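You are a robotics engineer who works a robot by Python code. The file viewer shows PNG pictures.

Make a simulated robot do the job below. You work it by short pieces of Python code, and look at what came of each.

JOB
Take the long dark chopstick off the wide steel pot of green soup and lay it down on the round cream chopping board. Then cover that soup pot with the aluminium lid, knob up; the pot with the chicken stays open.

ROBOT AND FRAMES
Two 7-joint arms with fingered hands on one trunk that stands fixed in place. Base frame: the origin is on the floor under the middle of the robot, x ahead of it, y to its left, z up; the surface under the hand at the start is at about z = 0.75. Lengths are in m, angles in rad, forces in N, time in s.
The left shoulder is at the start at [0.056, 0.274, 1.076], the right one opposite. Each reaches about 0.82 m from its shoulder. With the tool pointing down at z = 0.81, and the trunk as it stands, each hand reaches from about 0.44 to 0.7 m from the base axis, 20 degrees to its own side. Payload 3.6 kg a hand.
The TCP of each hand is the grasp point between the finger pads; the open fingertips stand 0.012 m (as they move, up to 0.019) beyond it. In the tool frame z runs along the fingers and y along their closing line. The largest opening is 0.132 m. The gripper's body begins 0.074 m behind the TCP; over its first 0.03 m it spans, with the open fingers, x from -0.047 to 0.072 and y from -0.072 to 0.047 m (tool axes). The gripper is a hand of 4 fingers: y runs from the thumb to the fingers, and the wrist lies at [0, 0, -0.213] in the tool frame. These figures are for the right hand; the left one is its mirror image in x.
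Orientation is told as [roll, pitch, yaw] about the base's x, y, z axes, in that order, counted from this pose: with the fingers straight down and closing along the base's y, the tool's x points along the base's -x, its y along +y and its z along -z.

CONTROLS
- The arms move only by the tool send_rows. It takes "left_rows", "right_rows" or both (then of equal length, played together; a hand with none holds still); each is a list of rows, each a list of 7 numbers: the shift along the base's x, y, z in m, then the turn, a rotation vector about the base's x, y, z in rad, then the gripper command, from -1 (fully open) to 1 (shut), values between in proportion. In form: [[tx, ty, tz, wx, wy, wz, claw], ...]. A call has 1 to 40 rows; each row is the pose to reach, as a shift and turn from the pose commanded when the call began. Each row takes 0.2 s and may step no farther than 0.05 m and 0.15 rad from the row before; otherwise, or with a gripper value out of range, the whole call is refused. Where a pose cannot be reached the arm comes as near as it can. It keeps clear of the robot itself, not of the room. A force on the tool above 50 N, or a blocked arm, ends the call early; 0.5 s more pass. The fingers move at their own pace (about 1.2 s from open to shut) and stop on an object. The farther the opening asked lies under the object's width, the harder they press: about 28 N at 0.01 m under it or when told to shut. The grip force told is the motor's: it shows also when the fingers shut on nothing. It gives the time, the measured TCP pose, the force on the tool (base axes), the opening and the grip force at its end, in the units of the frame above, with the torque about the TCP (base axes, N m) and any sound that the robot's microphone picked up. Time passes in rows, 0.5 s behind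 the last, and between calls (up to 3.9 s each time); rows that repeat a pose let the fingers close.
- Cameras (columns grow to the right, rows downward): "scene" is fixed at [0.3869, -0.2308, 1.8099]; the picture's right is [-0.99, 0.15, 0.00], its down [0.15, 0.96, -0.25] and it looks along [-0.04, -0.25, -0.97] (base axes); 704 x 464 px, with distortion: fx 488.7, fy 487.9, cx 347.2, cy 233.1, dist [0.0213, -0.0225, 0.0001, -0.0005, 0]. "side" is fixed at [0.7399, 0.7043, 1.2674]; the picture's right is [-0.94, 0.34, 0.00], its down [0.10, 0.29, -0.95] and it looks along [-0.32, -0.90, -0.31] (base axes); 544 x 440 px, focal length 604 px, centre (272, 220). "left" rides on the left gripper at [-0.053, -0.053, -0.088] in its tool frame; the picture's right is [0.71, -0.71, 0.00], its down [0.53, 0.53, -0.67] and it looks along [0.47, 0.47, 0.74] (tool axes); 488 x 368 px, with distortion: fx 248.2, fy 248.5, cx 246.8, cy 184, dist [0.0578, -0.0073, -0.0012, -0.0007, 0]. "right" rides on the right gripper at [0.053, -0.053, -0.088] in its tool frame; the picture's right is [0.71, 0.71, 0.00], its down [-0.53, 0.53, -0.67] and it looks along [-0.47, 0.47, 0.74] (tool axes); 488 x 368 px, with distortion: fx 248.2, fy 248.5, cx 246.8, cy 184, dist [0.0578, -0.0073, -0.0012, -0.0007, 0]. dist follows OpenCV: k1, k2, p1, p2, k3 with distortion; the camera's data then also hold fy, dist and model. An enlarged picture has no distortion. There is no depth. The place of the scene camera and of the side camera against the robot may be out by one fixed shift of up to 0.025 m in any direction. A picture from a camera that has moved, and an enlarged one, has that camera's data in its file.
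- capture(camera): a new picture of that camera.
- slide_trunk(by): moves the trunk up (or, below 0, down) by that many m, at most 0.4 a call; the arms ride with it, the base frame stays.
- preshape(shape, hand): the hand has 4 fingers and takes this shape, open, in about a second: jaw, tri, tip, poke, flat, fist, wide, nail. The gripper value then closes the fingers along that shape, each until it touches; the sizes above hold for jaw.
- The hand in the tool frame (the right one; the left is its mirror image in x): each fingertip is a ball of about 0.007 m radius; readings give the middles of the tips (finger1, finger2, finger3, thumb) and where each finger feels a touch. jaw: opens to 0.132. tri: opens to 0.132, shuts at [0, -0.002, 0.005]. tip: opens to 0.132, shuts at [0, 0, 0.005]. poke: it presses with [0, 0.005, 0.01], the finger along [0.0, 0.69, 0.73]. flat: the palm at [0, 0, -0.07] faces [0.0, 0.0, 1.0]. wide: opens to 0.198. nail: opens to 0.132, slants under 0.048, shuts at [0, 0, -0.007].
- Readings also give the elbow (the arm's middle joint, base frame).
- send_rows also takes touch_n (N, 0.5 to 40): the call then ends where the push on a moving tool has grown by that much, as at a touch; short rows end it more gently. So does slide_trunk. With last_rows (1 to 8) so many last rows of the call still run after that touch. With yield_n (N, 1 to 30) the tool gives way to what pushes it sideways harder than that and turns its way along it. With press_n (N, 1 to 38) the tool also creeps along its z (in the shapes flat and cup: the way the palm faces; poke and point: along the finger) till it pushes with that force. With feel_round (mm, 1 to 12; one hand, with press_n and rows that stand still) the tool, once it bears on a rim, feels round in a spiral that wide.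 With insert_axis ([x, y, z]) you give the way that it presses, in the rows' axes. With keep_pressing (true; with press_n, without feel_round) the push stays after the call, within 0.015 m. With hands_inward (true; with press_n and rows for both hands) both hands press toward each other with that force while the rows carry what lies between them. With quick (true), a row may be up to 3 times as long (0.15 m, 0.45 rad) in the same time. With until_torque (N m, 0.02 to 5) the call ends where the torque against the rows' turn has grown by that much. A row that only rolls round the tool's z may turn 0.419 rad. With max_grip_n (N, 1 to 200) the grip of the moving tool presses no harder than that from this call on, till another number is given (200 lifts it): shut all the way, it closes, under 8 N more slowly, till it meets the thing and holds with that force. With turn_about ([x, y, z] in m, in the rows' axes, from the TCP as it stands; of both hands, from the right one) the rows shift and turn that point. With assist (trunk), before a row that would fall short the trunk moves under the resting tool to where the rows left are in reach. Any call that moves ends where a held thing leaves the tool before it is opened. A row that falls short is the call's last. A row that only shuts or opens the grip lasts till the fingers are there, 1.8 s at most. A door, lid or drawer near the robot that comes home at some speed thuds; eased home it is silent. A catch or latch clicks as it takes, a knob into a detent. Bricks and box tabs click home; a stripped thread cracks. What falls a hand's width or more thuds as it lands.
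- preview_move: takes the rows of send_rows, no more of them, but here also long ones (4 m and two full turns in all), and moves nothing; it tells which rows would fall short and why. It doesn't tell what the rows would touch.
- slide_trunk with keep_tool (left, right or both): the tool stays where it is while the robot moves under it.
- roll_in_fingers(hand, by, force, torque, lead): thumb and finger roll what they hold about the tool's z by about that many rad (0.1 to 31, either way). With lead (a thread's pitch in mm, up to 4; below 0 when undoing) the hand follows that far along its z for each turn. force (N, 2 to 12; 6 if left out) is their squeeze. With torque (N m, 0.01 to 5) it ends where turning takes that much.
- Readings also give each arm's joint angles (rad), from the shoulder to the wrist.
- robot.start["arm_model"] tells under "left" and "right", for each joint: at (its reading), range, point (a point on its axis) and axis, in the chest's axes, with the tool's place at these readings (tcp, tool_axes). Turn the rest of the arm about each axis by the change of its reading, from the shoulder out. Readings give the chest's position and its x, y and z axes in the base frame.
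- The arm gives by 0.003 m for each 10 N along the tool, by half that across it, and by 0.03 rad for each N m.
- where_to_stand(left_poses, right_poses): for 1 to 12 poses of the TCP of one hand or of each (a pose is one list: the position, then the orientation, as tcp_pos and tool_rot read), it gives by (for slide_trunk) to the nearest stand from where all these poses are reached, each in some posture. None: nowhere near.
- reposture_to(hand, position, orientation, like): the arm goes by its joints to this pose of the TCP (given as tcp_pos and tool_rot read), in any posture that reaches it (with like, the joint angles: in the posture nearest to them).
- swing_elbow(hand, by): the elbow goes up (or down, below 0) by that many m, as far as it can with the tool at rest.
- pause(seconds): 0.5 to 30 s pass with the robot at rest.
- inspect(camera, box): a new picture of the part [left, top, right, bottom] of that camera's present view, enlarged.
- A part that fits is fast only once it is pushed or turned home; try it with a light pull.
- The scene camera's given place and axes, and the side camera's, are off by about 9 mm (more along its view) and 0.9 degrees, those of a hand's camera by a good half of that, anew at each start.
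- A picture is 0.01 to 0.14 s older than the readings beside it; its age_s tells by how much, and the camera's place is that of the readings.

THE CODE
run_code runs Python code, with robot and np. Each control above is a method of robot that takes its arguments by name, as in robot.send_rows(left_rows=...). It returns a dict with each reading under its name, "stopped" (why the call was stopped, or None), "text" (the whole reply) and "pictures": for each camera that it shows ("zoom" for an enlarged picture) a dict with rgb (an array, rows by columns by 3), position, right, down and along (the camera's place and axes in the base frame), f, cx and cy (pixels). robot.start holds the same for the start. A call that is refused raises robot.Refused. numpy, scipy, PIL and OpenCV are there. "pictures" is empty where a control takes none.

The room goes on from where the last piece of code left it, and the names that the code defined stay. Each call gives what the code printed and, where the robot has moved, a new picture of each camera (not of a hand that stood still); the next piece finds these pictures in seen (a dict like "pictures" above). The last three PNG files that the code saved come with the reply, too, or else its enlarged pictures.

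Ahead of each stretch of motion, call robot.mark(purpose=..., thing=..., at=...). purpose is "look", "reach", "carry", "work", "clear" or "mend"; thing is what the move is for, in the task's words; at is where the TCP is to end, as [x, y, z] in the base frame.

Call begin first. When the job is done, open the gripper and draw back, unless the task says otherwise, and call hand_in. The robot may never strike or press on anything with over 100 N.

Request:
begin()

```text
The code runs in /workdir/runs/start0.
clock: 0.0
left_tcp_pos: [0.35, -0.0568, 1.118]
left_tool_rot: [0.0, 0.002, 0.002]
left_ft_force: [0.1, 0.1, -1.0]
left_torque: [0.02, -0.03, 0.01]
left_finger_gap: 0.1318
left_grip_force: 0.0
left_shape: jaw
left_fingertips: [[-0.0726, 0.0002, 0.0049], [-0.0005, 0.0732, 0.005], [0.0734, 0.0008, 0.0046], [-0.0003, -0.0735, 0.0052]]
left_joint angles: [2.122, 0.339, -0.979, 1.312, -1.169, 1.929, 0.012]
left_elbow: [0.3253, 0.213, 1.2227]
right_tcp_pos: [0.3464, -0.4238, 1.1082]
right_tool_rot: [0.0, 0.001, 0.0]
right_ft_force: [-0.3, 0.4, 0.1]
right_torque: [0.02, 0.01, 0.0]
right_finger_gap: 0.1318
right_grip_force: 0.0
right_shape: jaw
right_fingertips: [[0.0713, 0.0001, 0.0051], [-0.0001, 0.0718, 0.0057], [-0.0728, -0.0007, 0.0048], [-0.0005, -0.0727, 0.0049]]
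right_joint angles: [1.892, 1.737, -1.175, 1.838, -1.049, 2.011, 2.22]
right_elbow: [0.13, -0.5578, 1.1872]
trunk travel left (down, up): [-0.325, 0.351]
chest position: [0.017, 0.0005, 1.048]
chest axes: [[0.9969, 0.0002, -0.0787], [-0.0002, 1.0, 0.0001], [0.0787, 0.0, 0.9969]]
at 0 s; pictures: scene, right, left, side
```

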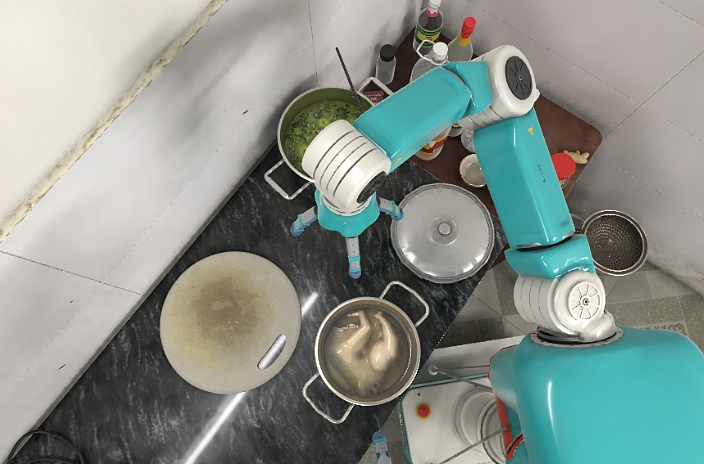

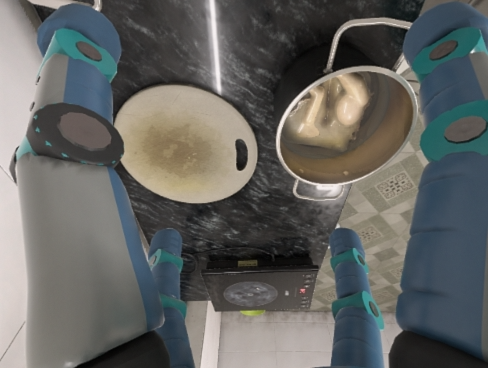

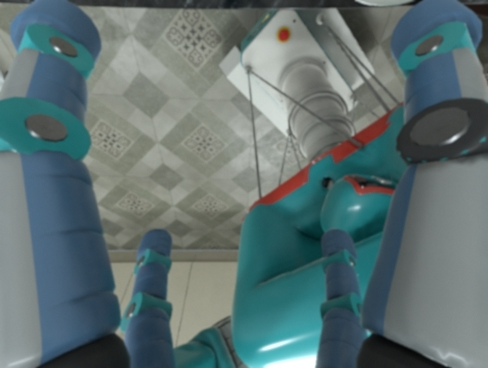

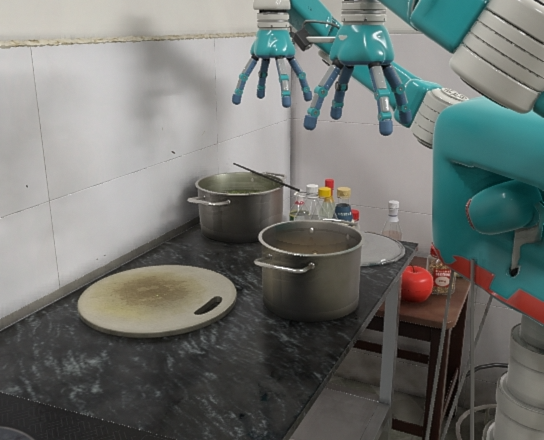

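```python
import json
from PIL import Image
S=robot.start
print(S.keys())
for k,v in S['pictures'].items():
    print(k,{a:(b if a!='rgb' else b.shape) for a,b in v.items()})
print(S['arm_model'])
z1=robot.inspect(camera='scene',box=[260,30,420,210])
z2=robot.inspect(camera='side',box=[170,140,330,260])
z3=robot.inspect(camera='scene',box=[370,165,520,300])
for z in (z1,z2,z3):
    print({a:(b if a!='rgb' else b.shape) for a,b in z['pictures']['zoom'].items()})
```

```text
dict_keys(['stopped', 'text', 'clock', 'left_tcp_pos', 'left_tool_rot', 'left_ft_force', 'left_torque', 'left_finger_gap', 'left_grip_force', 'left_shape', 'left_fingertips', 'left_joint angles', 'left_elbow', 'right_tcp_pos', 'right_tool_rot', 'right_ft_force', 'right_torque', 'right_finger_gap', 'right_grip_force', 'right_shape', 'right_fingertips', 'right_joint angles', 'right_elbow', 'trunk travel left (down, up)', 'chest position', 'chest axes', 'pictures', 'arm_model'])
scene {'position': array([ 0.3869, -0.2308,  1.8099]), 'right': array([-0.9887,  0.15  ,  0.    ]), 'down': array([ 0.1453,  0.9576, -0.2486]), 'along': array([-0.0373, -0.2458, -0.9686]), 'f': 488.7, 'cx': 347.2, 'cy': 233.1, 'fy': 487.9, 'dist': array([ 0.0213, -0.0225,  0.0001, -0.0005,  0.    ]), 'model': 'radial', 'age_s': 0.116, 'rgb': (464, 704, 3)}
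right {'position': array([ 0.2938, -0.4779,  1.1958]), 'right': array([-0.7073,  0.7069,  0.0013]), 'down': array([0.5271, 0.5261, 0.6675]), 'along': array([ 0.4712,  0.4728, -0.7446]), 'f': 248.2, 'cx': 246.8, 'cy': 184.0, 'fy': 248.5, 'dist': array([ 0.0578, -0.0073, -0.0012, -0.0007,  0.    ]), 'model': 'radial', 'age_s': 0.101, 'rgb': (368, 488, 3)}
left {'position': array([ 0.405 , -0.1092,  1.2059]), 'right': array([-7.061e-01, -7.081e-01, -3.000e-04]), 'down': array([-0.527 ,  0.5252,  0.6681]), 'along': array([-0.4729,  0.4719, -0.7441]), 'f': 248.2, 'cx': 246.8, 'cy': 184.0, 'fy': 248.5, 'dist': array([ 0.0578, -0.0073, -0.0012, -0.0007,  0.    ]), 'model': 'radial', 'age_s': 0.091, 'rgb': (368, 488, 3)}
side {'position': array([0.7399, 0.7043, 1.2674]), 'right': array([-0.9407,  0.3394,  0.    ]), 'down': array([ 0.1045,  0.2895, -0.9515]), 'along': array([-0.3229, -0.895 , -0.3078]), 'f': 604.4, 'cx': 272.0, 'cy': 220.0, 'age_s': 0.106, 'rgb': (440, 544, 3)}
{'left': {'at': [2.12302, 0.33929, -0.9793, 1.31161, -1.16867, 1.92859, 0.01204], 'range': [[-1.15192, 2.96706], [-0.40143, 2.56563], [-2.56563, 2.56563], [0.03491, 2.51327], [-2.86234, 2.86234], [-2.00713, 2.00713], [-3.00197, 3.00197]], 'point': [[0.019, 0.2146, 0.0014], [0.0361, 0.2736, 0.0307], [0.1157, 0.2626, 0.0788], [0.2937, 0.2097, 0.1974], [0.3161, 0.1271, 0.2423], [0.3086, -0.0563, 0.3105], [0.313, -0.0564, 0.2557]], 'axis': [[0.0002, -0.9554, -0.2955], [-0.5253, -0.2515, 0.8129], [-0.8503, 0.1173, -0.5131], [0.4548, -0.3269, -0.8284], [0.0382, 0.9365, -0.3486], [0.9968, -0.0112, 0.0791], [-0.0791, 0.0003, 0.9969]], 'slides': [False, False, False, False, False, False, False], 'tcp': [0.3255, -0.0564, 0.0983], 'tool_axes': [[-0.9969, -0.0008, -0.0791], [-0.0008, 1.0, -0.0004], [0.0791, -0.0003, -0.9969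]]}, 'right': {'at': [1.89264, 1.73678, -1.17408, 1.83766, -1.04912, 2.01132, 2.21954], 'range': [[-1.15192, 2.96706], [-0.40143, 2.56563], [-2.56563, 2.56563], [0.03491, 2.51327], [-2.86234, 2.86234], [-2.00713, 2.00713], [-3.00197, 3.00197]], 'point': [[0.019, -0.2145, 0.0015], [0.0381, -0.2747, 0.0268], [0.0499, -0.3622, 0.058], [0.0993, -0.5571, 0.148], [0.1716, -0.5306, 0.2063], [0.3057, -0.4235, 0.3007], [0.3101, -0.4235, 0.2458]], 'axis': [[-0.0002, -0.9553, 0.2956], [0.317, -0.2804, -0.906], [0.1265, -0.9343, 0.3334], [-0.6557, 0.1735, 0.7349], [0.6847, 0.5469, 0.4818], [-0.6027, 0.7966, -0.0477], [0.0787, -0.0001, -0.9969]], 'slides': [False, False, False, False, False, False, False], 'tcp': [0.3225, -0.4235, 0.0884], 'tool_axes': [[-0.9969, -0.0005, -0.0787], [-0.0004, 1.0, -0.0001], [0.0787, -0.0001, -0.9969]]}}
{'position': array([ 0.3869, -0.2308,  1.8099]), 'right': array([-0.9887,  0.15  ,  0.    ]), 'down': array([ 0.1453,  0.9576, -0.2486]), 'along': array([-0.0373, -0.2458, -0.9686]), 'f': 1252.8, 'cx': 370.4, 'cy': 520.0, 'age_s': 0.116, 'rgb': (461, 704, 3)}
{'position': array([0.7399, 0.7043, 1.2674]), 'right': array([-0.9407,  0.3394,  0.    ]), 'down': array([ 0.1045,  0.2895, -0.9515]), 'along': array([-0.3229, -0.895 , -0.3078]), 'f': 2055.1, 'cx': 346.8, 'cy': 288.0, 'age_s': 0.106, 'rgb': (440, 544, 3)}
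{'position': array([ 0.3869, -0.2308,  1.8099]), 'right': array([-0.9887,  0.15  ,  0.    ]), 'down': array([ 0.1453,  0.9576, -0.2486]), 'along': array([-0.0373, -0.2458, -0.9686]), 'f': 1666.6, 'cx': 18.9, 'cy': 232.4, 'age_s': 0.116, 'rgb': (461, 704, 3)}
at 0 s; pictures: 002_zoom.png, 003_zoom.png, 004_zoom.png
```

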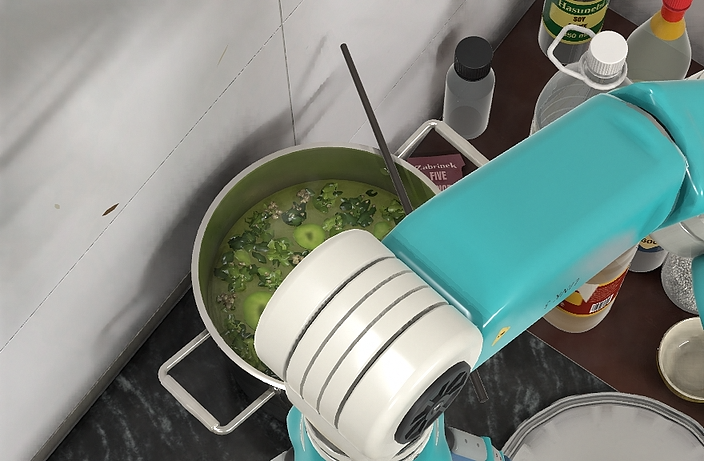

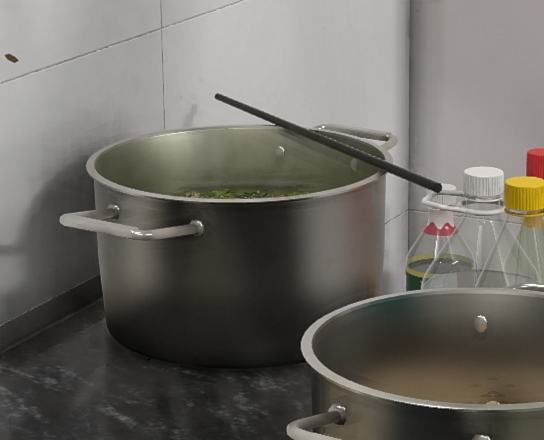

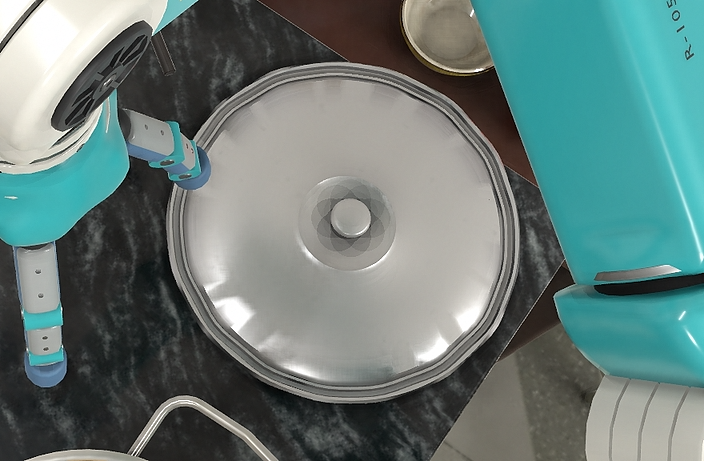

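```python
import cv2
def ray(P,u,v):
    if 'dist' in P and P.get('dist') is not None:
        K=np.array([[P['f'],0,P['cx']],[0,P.get('fy',P['f']),P['cy']],[0,0,1]])
        p=cv2.undistortPoints(np.array([[[u,v]]],float),K,np.array(P['dist'],float))[0,0]
    else:
        p=[(u-P['cx'])/P['f'],(v-P['cy'])/P['f']]
    d=p[0]*np.array(P['right'])+p[1]*np.array(P['down'])+np.array(P['along'])
    return np.array(P['position']),d/np.linalg.norm(d)
def onz(P,u,v,z):
    o,d=ray(P,u,v); return o+d*(z-o[2])/d[2]
def tri(*obs):
    A=np.zeros((3,3));b=np.zeros(3);R=[]
    for P,u,v in obs:
        o,d=ray(P,u,v);M=np.eye(3)-np.outer(d,d);A+=M;b+=M@o;R.append((o,M))
    x=np.linalg.solve(A,b)
    return x,[float(np.linalg.norm(M@(x-o))) for o,M in R]
def proj(P,X):
    X=np.atleast_2d(X)-np.array(P['position'])
    c=np.stack([X@P['right'],X@P['down'],X@P['along']],1)
    if 'dist' in P and P.get('dist') is not None:
        K=np.array([[P['f'],0,P['cx']],[0,P.get('fy',P['f']),P['cy']],[0,0,1]])
        return cv2.projectPoints(c,np.zeros(3),np.zeros(3),K,np.array(P['dist'],float))[0][:,0]
    return np.stack([P['cx']+P['f']*c[:,0]/c[:,2],P['cy']+P['f']*c[:,1]/c[:,2]],1)
np.set_printoptions(precision=4,suppress=True)
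Z1,Z2,Z3=[z['pictures']['zoom'] for z in (z1,z2,z3)]
print(tri((Z1,344,45),(Z2,217,96)))
print(tri((Z1,483,400),(Z2,440,188)))
z4=robot.inspect(camera='side',box=[330,200,430,290]);Z4=z4['pictures']['zoom']
z5=robot.inspect(camera='scene',box=[140,230,450,440]);Z5=z5['pictures']['zoom']
z6=robot.inspect(camera='side',box=[60,200,380,360]);Z6=z6['pictures']['zoom']
```

```text
(array([ 0.301 , -0.8571,  0.9078]), [0.012931472481334501, 0.012931472481334309])
(array([ 0.2403, -0.5357,  0.906 ]), [0.013567255185692554, 0.01356725518569247])
at 0 s; pictures: 005_zoom.png, 006_zoom.png, 007_zoom.png
```

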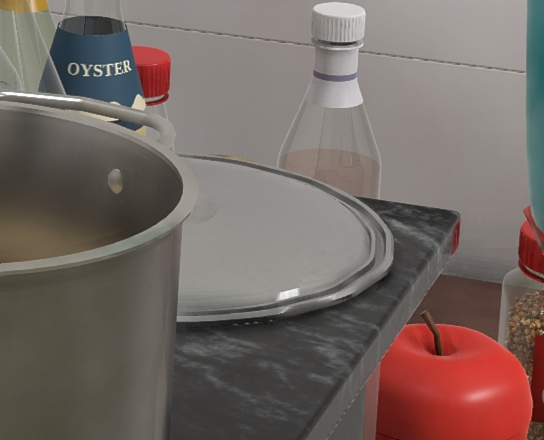

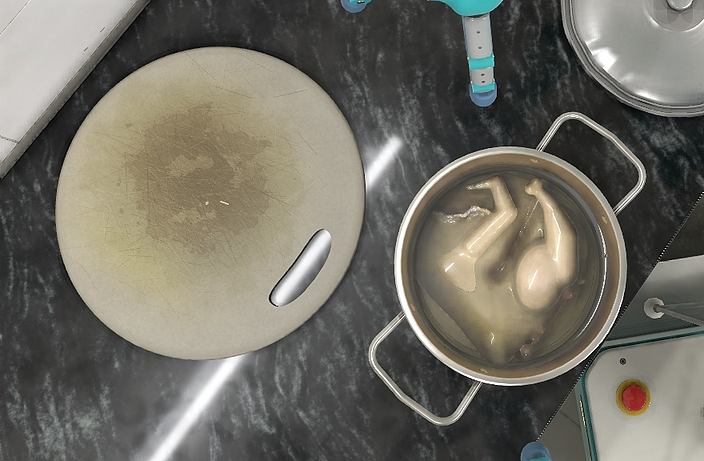

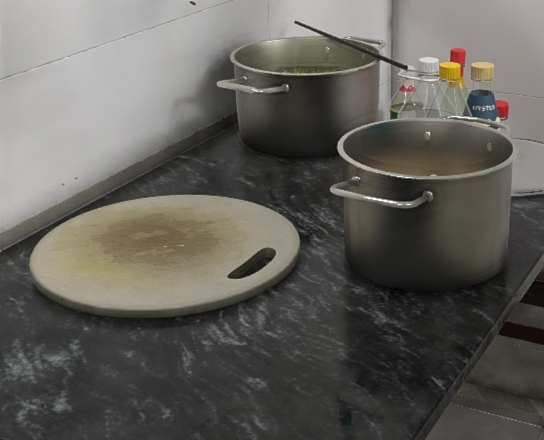

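```python
from scipy.spatial.transform import Rotation as Rot
R0=np.diag([-1.,1,-1])
def toolR(rpy): return Rot.from_euler('xyz',rpy).as_matrix()@R0
def tips(r,h):
    return np.array(r[h+'_tcp_pos'])+np.array(r[h+'_fingertips'])@toolR(r[h+'_tool_rot']).T
from PIL import ImageDraw
def show(P,pts,name,scale=1):
    im=Image.fromarray(P['rgb']).convert('RGB')
    if scale!=1: im=im.resize((im.width*scale,im.height*scale),Image.BICUBIC)
    d=ImageDraw.Draw(im)
    for u,v in proj(P,pts):
        u=(u+.5)*scale-.5;v=(v+.5)*scale-.5
        d.ellipse([u-2,v-2,u+2,v+2],outline=(255,0,0))
    im.save(name)
TL,TR=tips(S,'left'),tips(S,'right')
print(TL,TR)
za=robot.inspect(camera='side',box=[220,10,430,150])['pictures']['zoom']
zb=robot.inspect(camera='scene',box=[275,180,425,290])['pictures']['zoom']
zc=robot.inspect(camera='scene',box=[330,400,450,464])['pictures']['zoom']
for P,n in ((za,'a'),(zb,'b'),(zc,'c')):
    print(proj(P,np.vstack([TL,TR])))
    show(P,np.vstack([TL,TR]),n+'.png')
```

```text
[[ 0.4226 -0.0565  1.113 ]
 [ 0.3503  0.0164  1.113 ]
 [ 0.2766 -0.0561  1.1135]
 [ 0.3504 -0.1303  1.1128]] [[ 0.2751 -0.4237  1.1032]
 [ 0.3465 -0.352   1.1025]
 [ 0.4192 -0.4245  1.1033]
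 [ 0.3469 -0.4965  1.1033]]
[[210.6346 369.306 ]
 [398.6152 385.4471]
 [451.8367 351.9089]
 [276.0938 339.851 ]
 [205.0836 286.7241]
 [150.8275 305.014 ]
 [ 25.1957 295.3099]
 [ 87.3659 279.0823]]
[[ 310.5079 1341.4633]
 [ 583.1949 1565.9246]
 [ 774.9913 1265.2887]
 [ 500.3965 1050.9719]
 [ 566.676   152.3295]
 [ 402.1971  376.3303]
 [ 169.5434  208.1233]
 [ 339.2779   -7.6302]]
[[   59.2019   649.6433]
 [  442.5221   965.1719]
 [  712.1331   542.5636]
 [  326.1312   241.2953]
 [  419.3012 -1021.9397]
 [  188.0909  -707.0585]
 [ -138.9539  -943.5096]
 [   99.6444 -1246.7975]]
at 0 s; pictures: a.png, b.png, c.png
```

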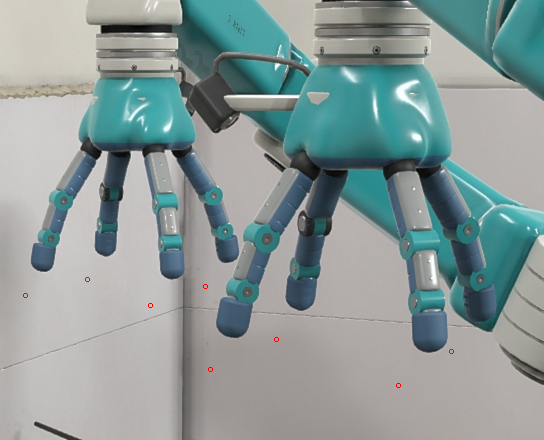

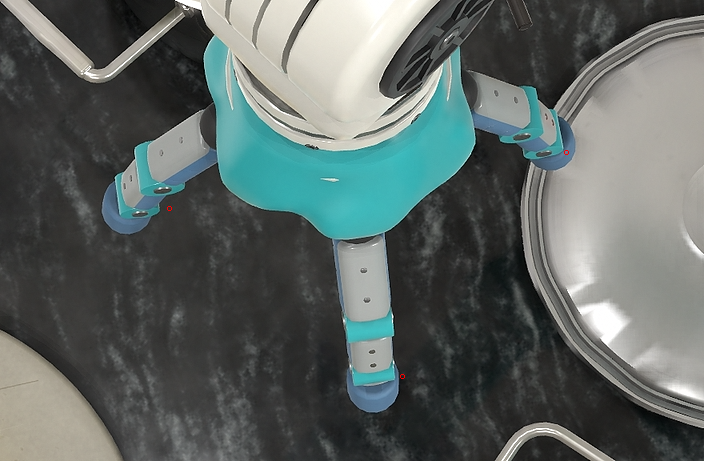

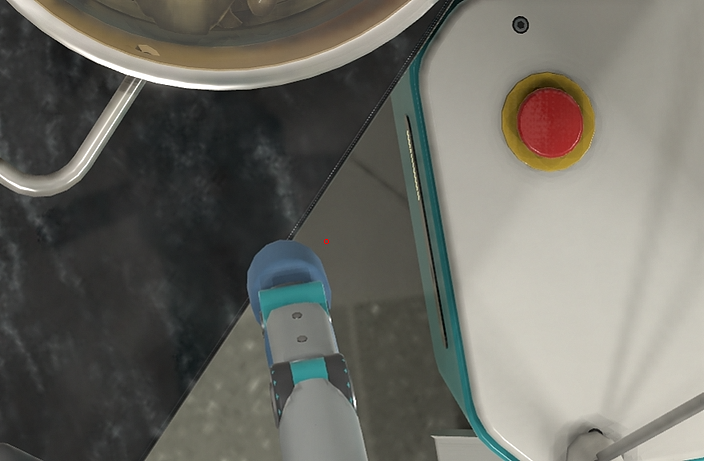

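```python
zd=robot.inspect(camera='right',box=[265,15,425,205])['pictures']['zoom']
ze=robot.inspect(camera='right',box=[105,75,275,215])['pictures']['zoom']
zf=robot.inspect(camera='side',box=[245,205,375,330])['pictures']['zoom']
```

```text
at 0 s; pictures: 011_zoom.png, 012_zoom.png, 013_zoom.png
```

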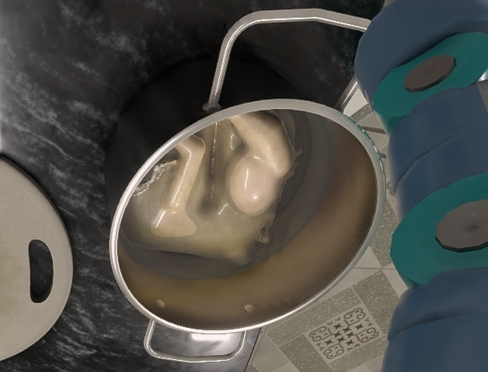

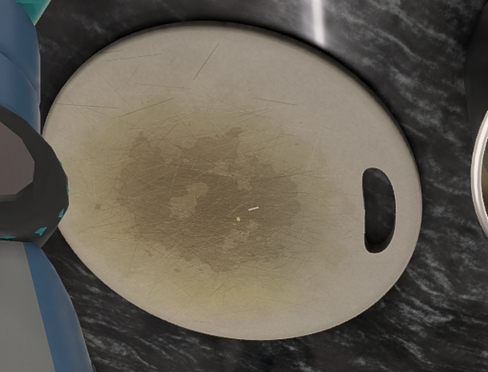

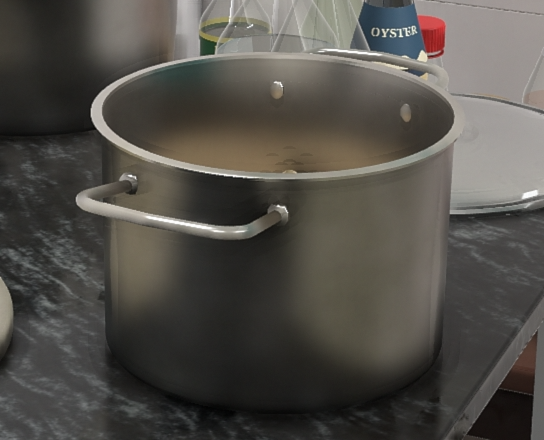

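```python
zg=robot.inspect(camera='scene',box=[310,35,400,125])['pictures']['zoom']
zh=robot.inspect(camera='scene',box=[370,160,470,250])['pictures']['zoom']
zi=robot.inspect(camera='side',box=[215,150,310,215])['pictures']['zoom']
```

```text
at 0 s; pictures: 014_zoom.png, 015_zoom.png, 016_zoom.png
```

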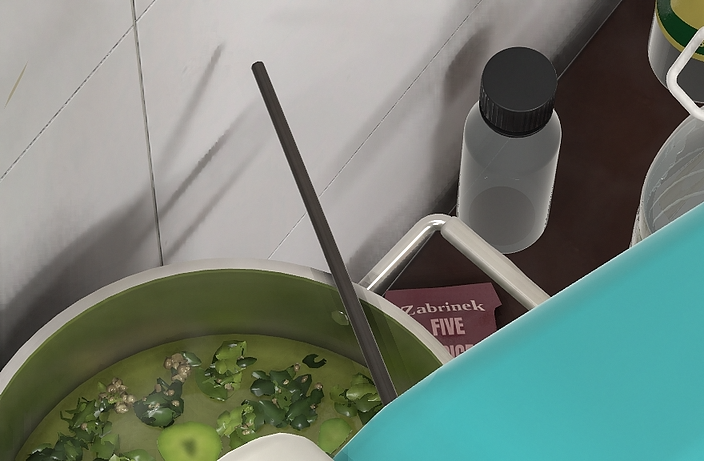

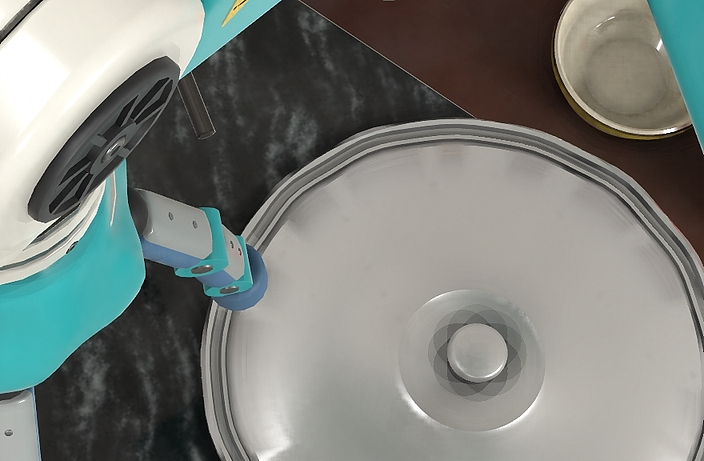

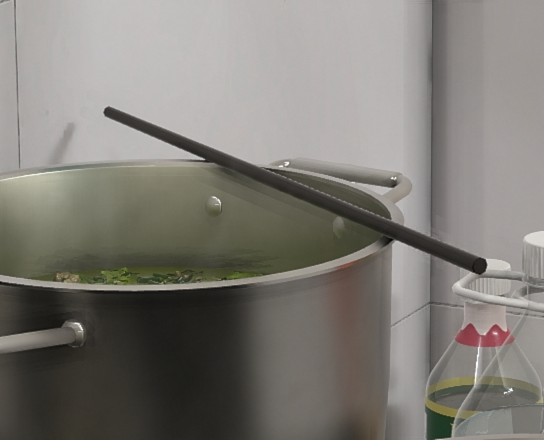

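```python
from scipy.optimize import least_squares
CAM0={k:S['pictures'][k] for k in ('scene','side','right')}
def corr(P,c):
    Q=dict(P);R=Rot.from_rotvec(c[3:6]).as_matrix()
    Q['position']=np.array(P['position'])+c[:3]
    for k in('right','down','along'):Q[k]=R@np.array(P[k])
    return Q
# known points
known=[('side',za,TL[0],(233,324)),('side',za,TL[1],(430,338)),('side',za,TL[2],(481,310)),('side',za,TL[3],(300,298)),
('side',za,TR[0],(226,254)),('side',za,TR[1],(172,270)),('side',za,TR[2],(42,262)),('side',za,TR[3],(105,247)),
('scene',zb,TR[0],(552,145)),('scene',zb,TR[1],(372,387)),('scene',zb,TR[2],(126,210)),('scene',zc,TL[3],(288,280))]
shared={'tip':[('scene',zg,(257,64)),('side',zi,(108,111))],
'butt':[('scene',zh,(206,135)),('side',zi,(480,265))],
'mark':[('scene',Z5,(225,203)),('right',ze,(253,209)),('side',Z6,(181,245))],
'riv1':[('side',zi,(213,206)),('scene',zg,(340,317))],
}
circ={'chick':[('scene',Z5,[(510,147),(394,266),(627,266),(511,385)]),
 ('side',zf,[(91,113),(465,122),(278,53),(278,178)]),
 ('right',zd,[(109,245),(386,183),(277,99),(208,334)])],
 'board':[('scene',Z5,[(213,47),(56,205),(366,203),(211,359)]),('side',Z6,[(29,261),(300,240),(175,194)]),('right',ze,[(200,25),(422,210),(272,339)])],
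 'soup':[('scene',Z1,[(191,265),(325,143),(215,199),(212,335),(260,161),(250,372)]),('scene',zg,[(240,258),(0,374),(420,326)]),('side',Z2,[(86,167),(392,158),(240,125),(240,202)]),('side',zi,[(403,217),(160,290)])],
 'lid':[('scene',Z3,[(167,233),(519,233),(343,62),(343,403)]),('side',Z4,[(394,247),(215,320),(190,154)])]}
c0={'chick':[.34,-.25,.9,.11],'board':[.62,-.3,.765,.15],'soup':[.36,-.68,.9,.115],'lid':[.14,-.5,.755,.115]}
s0={'tip':[.3,-.857,.9],'butt':[.24,-.535,.9],'mark':[.62,-.3,.765],'riv1':[.3,-.75,.87]}
cn=['scene','side','right']
th=np.linspace(0,2*np.pi,721)
def cpts(c,t=th): return np.stack([c[0]+c[3]*np.cos(t),c[1]+c[3]*np.sin(t),c[2]+0*t],1)
def cdist(Q,c,uv):
    p=proj(Q,cpts(c)); out=[]
    for q in uv:
        i=np.argmin(((p[:-1]-q)**2).sum(1)); t=p[i+1]-p[i]; n=np.array([t[1],-t[0]])/np.linalg.norm(t)
        out.append((np.array(q)-p[i])@n)
    return np.array(out)
def unpack(x):
    C={n:x[6*i:6*i+6] for i,n in enumerate(cn)};k=18
    sp={};cc={}
    for n in shared: sp[n]=x[k:k+3];k+=3
    for n in circ: cc[n]=x[k:k+4];k+=4
    return C,sp,cc,x[k:k+3]
def res(x):
    C,sp,cc,sh=unpack(x);r=[]
    for cam,P,X,uv in known: r+=list((proj(corr(P,C[cam]),X)[0]-uv)/P['f']/0.0015)
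    for n,L in shared.items():
        for cam,P,uv in L: r+=list((proj(corr(P,C[cam]),sp[n])[0]-uv)/P['f']/(0.001 if cam!='right' else .002))
    for n,L in circ.items():
        for cam,P,uv in L: r+=list(cdist(corr(P,C[cam]),cc[n],uv)/P['f']/(0.001 if cam!='right' else .002))
    for cam in('scene','side'): r+=list((C[cam][:3]-sh)/0.008)+list(C[cam][3:]/0.011)
    r+=list(sh/0.013)
    r+=list(C['right'][:3]/0.003)+list(C['right'][3:]/0.007)
    return np.array(r)
x0=np.concatenate([np.zeros(18)]+[s0[n] for n in shared]+[c0[n] for n in circ]+[np.zeros(3)])
sol=least_squares(res,x0,x_scale=0.01,loss='soft_l1')
C,sp,cc,sh=unpack(sol.x)
print(C,sp,cc,sh,sep='\n');print(np.round(sol.fun,1))
print(np.linalg.norm(sp['tip']-sp['butt']))
t=np.linspace(0,2*np.pi,60)
allp=np.vstack([cpts(c,t) for c in cc.values()])
show(corr(CAM0['scene'],C['scene']),allp,'a.png',2)
show(corr(CAM0['side'],C['side']),allp,'b.png',2)
show(corr(CAM0['right'],C['right']),np.vstack([cpts(cc[n],t) for n in('chick','board')]),'c.png',2)
```

```text
{'scene': array([-0.0102, -0.0029, -0.0232, -0.0017,  0.0016, -0.0023]), 'side': array([ 0.0051, -0.0096, -0.0234,  0.0014, -0.0017,  0.0051]), 'right': array([ 0.0036,  0.0002, -0.0036,  0.0026, -0.0022, -0.0032])}
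{'tip': array([ 0.3001, -0.8725,  0.8781]), 'butt': array([ 0.2394, -0.5462,  0.8796]), 'mark': array([ 0.5877, -0.3413,  0.7633]), 'riv1': array([ 0.2819, -0.7649,  0.8553])}
{'chick': array([ 0.3364, -0.2451,  0.8804,  0.0952]), 'board': array([ 0.6002, -0.3487,  0.7625,  0.1454]), 'soup': array([ 0.3395, -0.6782,  0.8746,  0.1095]), 'lid': array([ 0.1295, -0.4689,  0.7548,  0.1127])}
[-0.0017 -0.0051 -0.0211]
[ 1.1  0.2 -0.8  0.2 -0.3 -0.5  0.2  0.2 -0.5  0.  -0.6  0.1  0.4 -0.1
  0.1  0.2 -3.1  1.5  0.1 -1.9  2.  -0.7 -0.1  1.  -0.  -0.   0.   0.
 -0.1 -0.   0.1  0.   0.   0.1  0.6 -0.5 -1.  -0.4  0.1  0.  -0.  -0.
  0.2 -0.9 -0.1  0.2  0.1  0.4  0.3  0.1  0.  -0.6  0.2  0.6  0.4 -0.2
 -0.5  0.2 -0.3 -0.1 -0.2  0.2  0.1  0.4 -0.8  0.6 -0.2  0.2  0.7  0.4
 -0.4 -0.1 -0.1  0.  -0.1 -0.1  0.  -0.1 -0.1  0.2 -0.1 -0.1 -0.2  0.5
 -0.1 -0.  -1.1  0.3 -0.3 -0.2  0.1 -0.2  0.8 -0.6 -0.3  0.1 -0.2  0.5
 -0.1 -0.4 -1.6  1.2  0.1 -1.2  0.4 -0.3 -0.5]
0.3319067083002549
at 0 s; pictures: a.png, b.png, c.png
```

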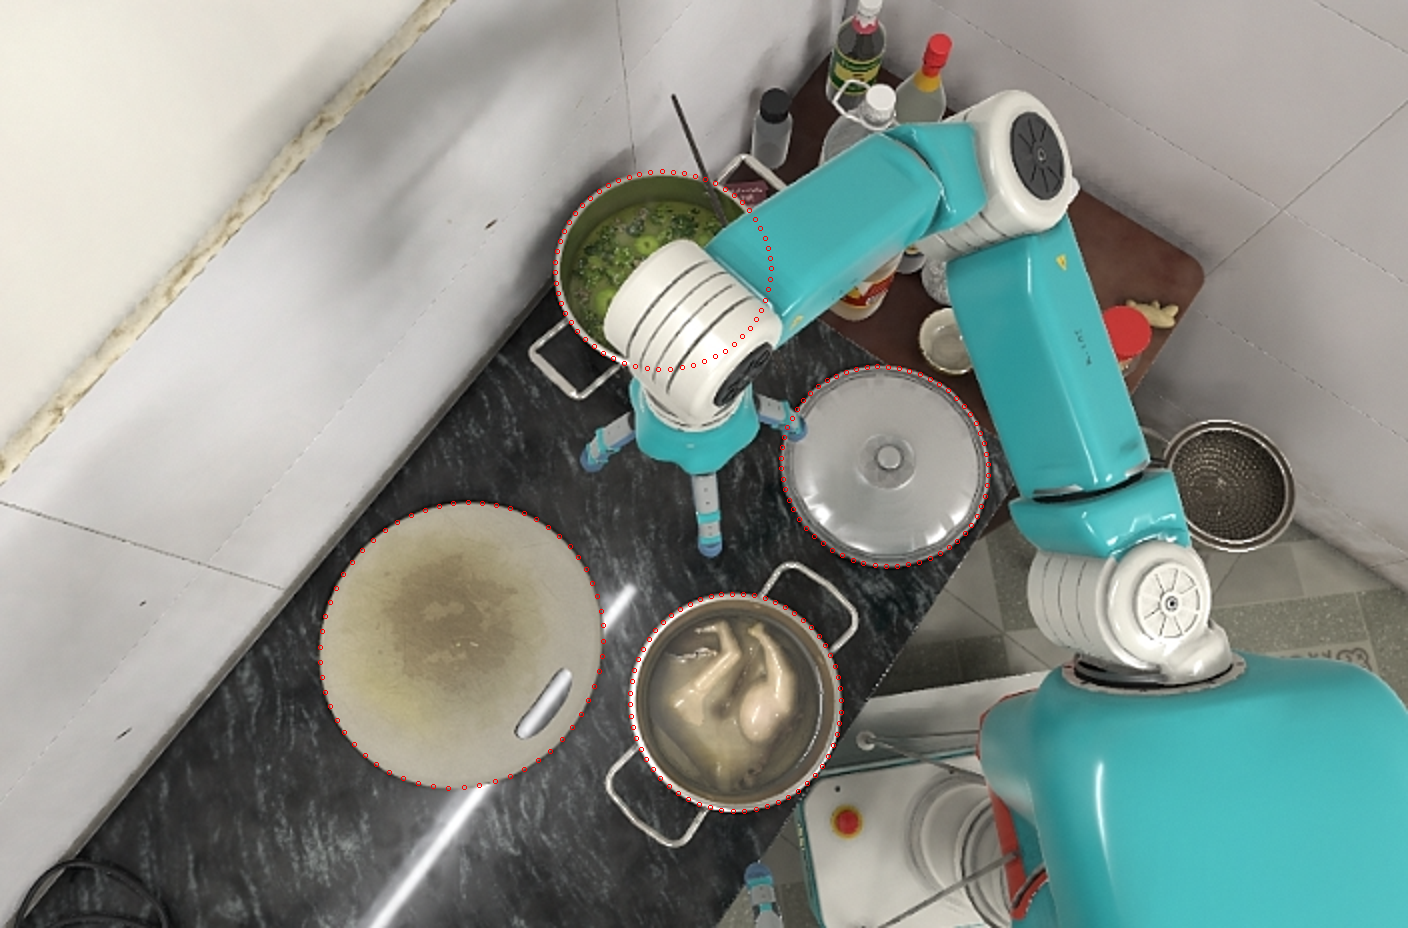

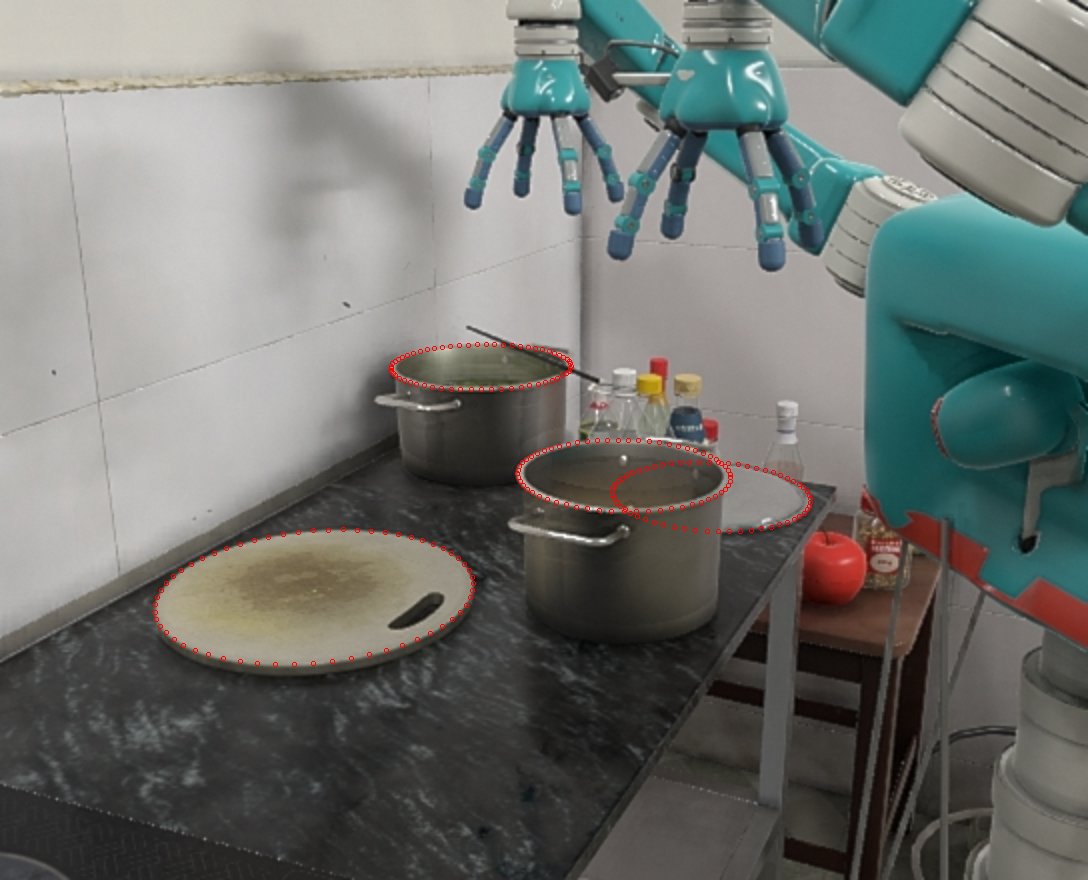

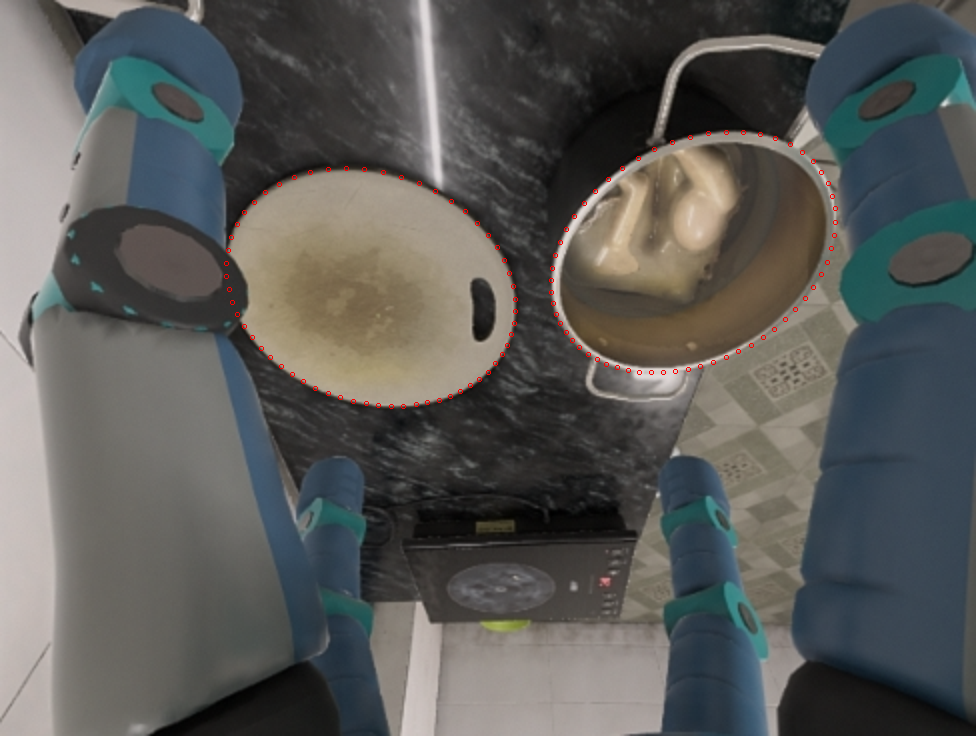

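```python
SC=corr(CAM0['scene'],C['scene']);SD=corr(CAM0['side'],C['side'])
for uv in [(272,146),(140,303),(37,428)]: print('wall/scene',onz(SC,*uv,0.77))
for uv in [(195,218),(100,267),(0,319)]: print('wall/side',onz(SD,*uv,0.77))
for uv in [(195,228),(100,279),(0,331)]: print('wall foot/side',onz(SD,*uv,0.75))
print('table corner',tri((corr(Z3,C['scene']),567,259),(corr(Z4,C['side']),461,212)))
print('knob',[onz(corr(zh,C['scene']),478,351,z) for z in (0.78,0.79,0.8)])
print('hole',onz(SC,272,351,0.7625))
u=sp['tip']-sp['butt'];L=np.linalg.norm(u);u/=L
G=sp['butt']+u*0.15
print(u,G,np.degrees(np.arctan2(u[1],u[0])))
p0=np.array(S['right_tcp_pos'])
yawA=np.arctan2(u[1],u[0]); yawB=yawA+np.pi
for yaw in (yawA,yawB):
    rows=[list(G+[0,0,0.1]-p0)+[0,0,yaw,0.6],list(G-p0)+[0,0,yaw,0.6],list(G+[0,0,0.06]-p0)+[0,0,yaw,0.6],list(np.array([.6,-.35,.9])-p0)+[0,0,yaw,0.6],list(np.array([.6,-.35,.77])-p0)+[0,0,yaw,0.6]]
    r=robot.preview_move(right_rows=rows);print(yaw,r['text'])
```

```text
wall/scene [ 0.4716 -0.7196  0.77  ]
wall/scene [ 0.7805 -0.4111  0.77  ]
wall/scene [ 0.9882 -0.199   0.77  ]
wall/side [ 0.4384 -0.7597  0.77  ]
wall/side [ 0.6937 -0.5036  0.77  ]
wall/side [ 0.8709 -0.324   0.77  ]
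wall foot/side [ 0.4437 -0.7396  0.75  ]
wall foot/side [ 0.6966 -0.4884  0.75  ]
wall foot/side [ 0.8732 -0.3197  0.75  ]
table corner (array([-0.0077, -0.4248,  0.7612]), [0.0024261288737411645, 0.0024261288737411763])
knob [array([ 0.1288, -0.4693,  0.78  ]), array([ 0.1313, -0.4669,  0.79  ]), array([ 0.1337, -0.4646,  0.8   ])]
hole [ 0.5239 -0.2736  0.7625]
[ 0.1827 -0.9832 -0.0047] [ 0.2668 -0.6937  0.8789] -79.47158765662995
-1.3870408663954774 right hand would fall short: row 4, 5 (row 4: joint 7 at its end (1 is at the shoulder); short by 0.33 m and 0.0 rad; another posture of the arm reaches the last pose; with assist the robot looks for a place from which the rows are in reach)
right fingertips at the last pose, as now bent (base frame): [[0.586, -0.279, 0.767], [0.67, -0.337, 0.767], [0.612, -0.421, 0.767], [0.527, -0.363, 0.767]]
1.7545517871943157 every row is in reach
right fingertips at the last pose, as now bent (base frame): [[0.612, -0.421, 0.767], [0.528, -0.363, 0.767], [0.586, -0.279, 0.767], [0.671, -0.336, 0.767]]
at 0 s; pictures: scene, side
```

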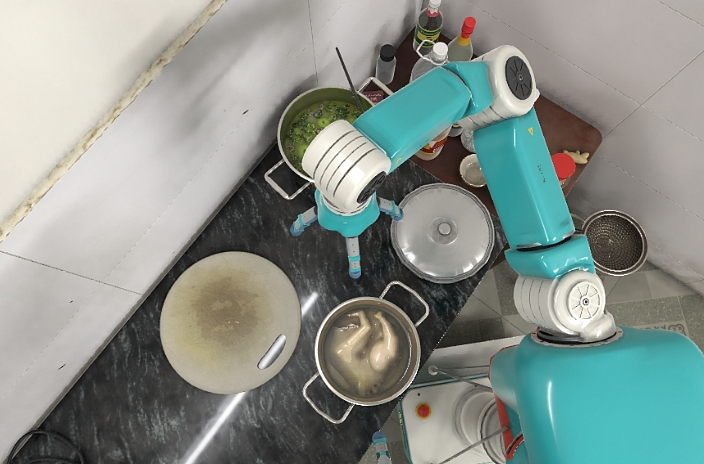

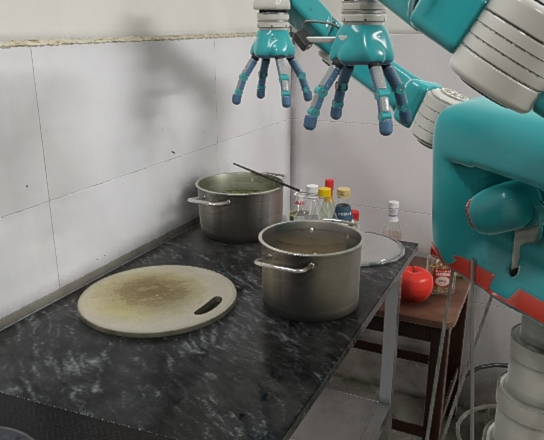

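```python
from scipy.interpolate import CubicSpline, PchipInterpolator
cmd={'p':p0.copy(),'yaw':0.0,'g':-1.0}
def gap2g(gap,full=0.132): return 1-2*gap/full
def path(wps,n,ease=True):
    """wps: list of (pos,yaw,grip) after the present command; smooth path in n rows"""
    W=np.array([list(cmd['p'])+[cmd['yaw'],cmd['g']]]+[list(p)+[y,g] for p,y,g in wps],float)
    d=np.sqrt((np.diff(W[:,:3],axis=0)**2).sum(1)+(np.diff(W[:,3])*0.2)**2)+1e-6
    s=np.concatenate([[0],np.cumsum(d)]);s/=s[-1]
    f=PchipInterpolator(s,W) if len(W)>2 else (lambda q:W[0]+np.outer(q,W[1]-W[0]))
    t=np.arange(1,n+1)/n
    q=(0.35*t+0.65*(t-np.sin(2*np.pi*t)/(2*np.pi))*0.6+0.65*0.4*t) if ease else t
    return f(q)
def rows_of(A): return [[*(a[:3]-cmd['p']),0,0,a[3]-cmd['yaw'],float(np.clip(a[4],-1,1))] for a in A]
def steps(A):
    B=np.vstack([list(cmd['p'])+[cmd['yaw'],cmd['g']],A]);D=np.diff(B,axis=0)
    return np.linalg.norm(D[:,:3],axis=1).max(),np.abs(D[:,3]).max()
def go(A,**kw):
    rows=[[float(x) for x in r] for r in rows_of(A)]
    r=robot.send_rows(right_rows=rows,**kw)
    cmd['p']=A[-1][:3].copy();cmd['yaw']=float(A[-1][3]);cmd['g']=float(A[-1][4])
    if r['stopped']: cmd['p']=np.array(r['right_tcp_pos'])
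    return r
def rep(r):
    print('\n'.join(l for l in r['text'].split('\n') if not l.startswith('left')))
PRE=G+[0,0,0.06]
robot.mark(purpose='reach',thing='long dark chopstick',at=[float(x) for x in G])
r=robot.preshape(shape='tip',hand='right');rep(r)
A=path([(G+[0.012,0.05,0.125],yawB*0.85,0.3),(PRE,yawB,gap2g(0.03))],18)
print(steps(A))
pv=robot.preview_move(right_rows=[[float(x) for x in q] for q in rows_of(A)]);print(pv['text'])
if 'every row is in reach' in pv['text']:
    r1=go(A);rep(r1)
```

```text
clock: 0.9
right_tcp_pos: [0.3465, -0.4235, 1.1075]
right_tool_rot: [0.0, 0.003, 0.0]
right_ft_force: [-0.4, 0.3, 0.3]
right_torque: [-0.02, -0.04, 0.0]
right_finger_gap: 0.1319
right_grip_force: 0.0
right_shape: tip
right_fingertips: [[0.0939, 0.0, -0.0079], [-0.0001, 0.0718, 0.0057], [-0.094, 0.0001, -0.0072], [-0.0005, -0.0727, 0.0049]]
right_joint angles: [1.892, 1.738, -1.175, 1.84, -1.049, 2.009, 2.22]
right_elbow: [0.13, -0.5578, 1.1872]
trunk travel left (down, up): [-0.325, 0.351]
chest position: [0.017, 0.0005, 1.048]
chest axes: [[0.9969, 0.0002, -0.0787], [-0.0002, 1.0, 0.0001], [0.0787, 0.0, 0.9969]]
(np.float64(0.025280782490925118), np.float64(0.13833024030415364))
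every row is in reach
right fingertips at the last pose, as now bent (base frame): [[0.283, -0.787, 0.949], [0.195, -0.707, 0.936], [0.249, -0.6, 0.949], [0.338, -0.68, 0.936]]
clock: 5.6
right_tcp_pos: [0.2663, -0.6923, 0.9422]
right_tool_rot: [-0.001, 0.006, 1.755]
right_ft_force: [0.8, 0.7, -0.7]
right_torque: [0.02, -0.02, 0.03]
right_finger_gap: 0.0313
right_grip_force: 0.0
right_shape: tip
right_fingertips: [[0.0909, -0.0002, -0.0045], [-0.0003, 0.0223, 0.0054], [-0.0903, 0.0007, -0.0047], [0.0002, -0.0218, 0.0049]]
right_joint angles: [1.946, 2.18, -1.899, 1.527, -1.379, 1.614, -0.496]
right_elbow: [0.0006, -0.5753, 1.1359]
right joints allow a turn about the tool's z of: [3.491, -2.443]
trunk travel left (down, up): [-0.325, 0.351]
chest position: [0.0161, -0.0003, 1.0481]
chest axes: [[0.997, 0.0001, -0.0775], [-0.0001, 1.0, 0.0002], [0.0775, -0.0001, 0.997]]
at 6 s; pictures: scene, right, side
```

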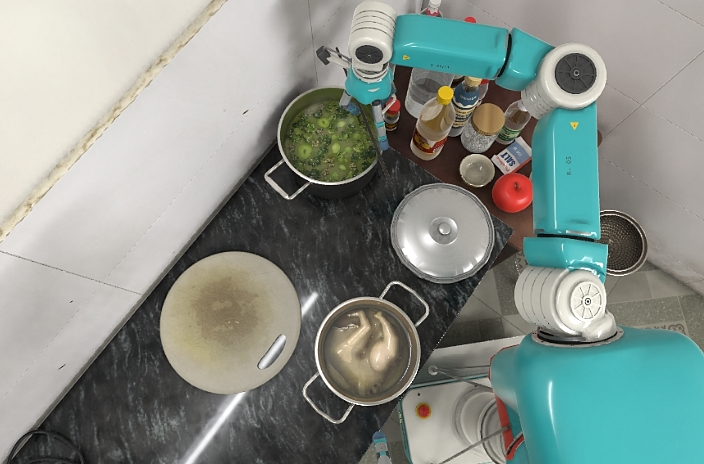

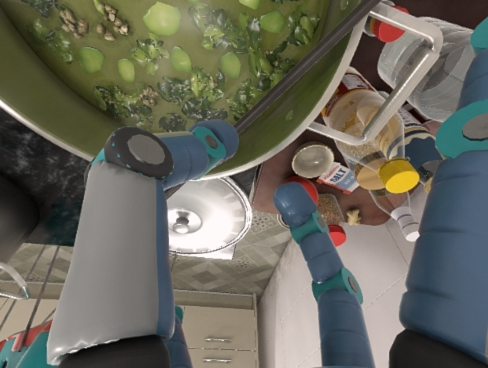

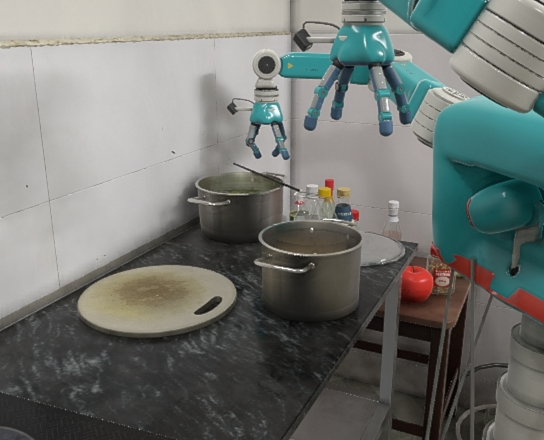

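```python
H1=seen['right']
y1=robot.inspect(camera='side',box=[215,115,315,205])['pictures']['zoom']
y2=robot.inspect(camera='scene',box=[270,70,420,210])['pictures']['zoom']
y3=robot.inspect(camera='right',box=[170,0,430,240])['pictures']['zoom']
T1=tips(r1,'right');print(T1)
stick=sp['butt']+np.outer(np.linspace(0,L,23),u)
# hand camera correction in tool frame
Rt0=toolR(S['right_tool_rot'])
hc=np.concatenate([Rt0.T@C['right'][:3],Rt0.T@C['right'][3:]])
def hcorr(P,r,h=None):
    h=hc if h is None else h
    R=toolR(r['right_tool_rot']);return corr(P,np.concatenate([R@h[:3],R@h[3:]]))
rim=cpts(cc['soup'],np.linspace(0,2*np.pi,90))
show(corr(y1,C['side']),np.vstack([T1,stick,rim]),'a.png',2)
show(corr(y2,C['scene']),np.vstack([T1,stick,rim]),'b.png',2)
Q=hcorr(y3,r1);pts=np.vstack([T1[[1,3]],stick,rim]);pts=pts[(pts-Q['position'])@Q['along']>0.03]
show(Q,pts,'c.png',2)
```

```text
[[ 0.2831 -0.7816  0.9472]
 [ 0.2443 -0.6961  0.9368]
 [ 0.2491 -0.6036  0.9464]
 [ 0.2878 -0.6885  0.9373]]
at 6 s; pictures: a.png, b.png, c.png
```

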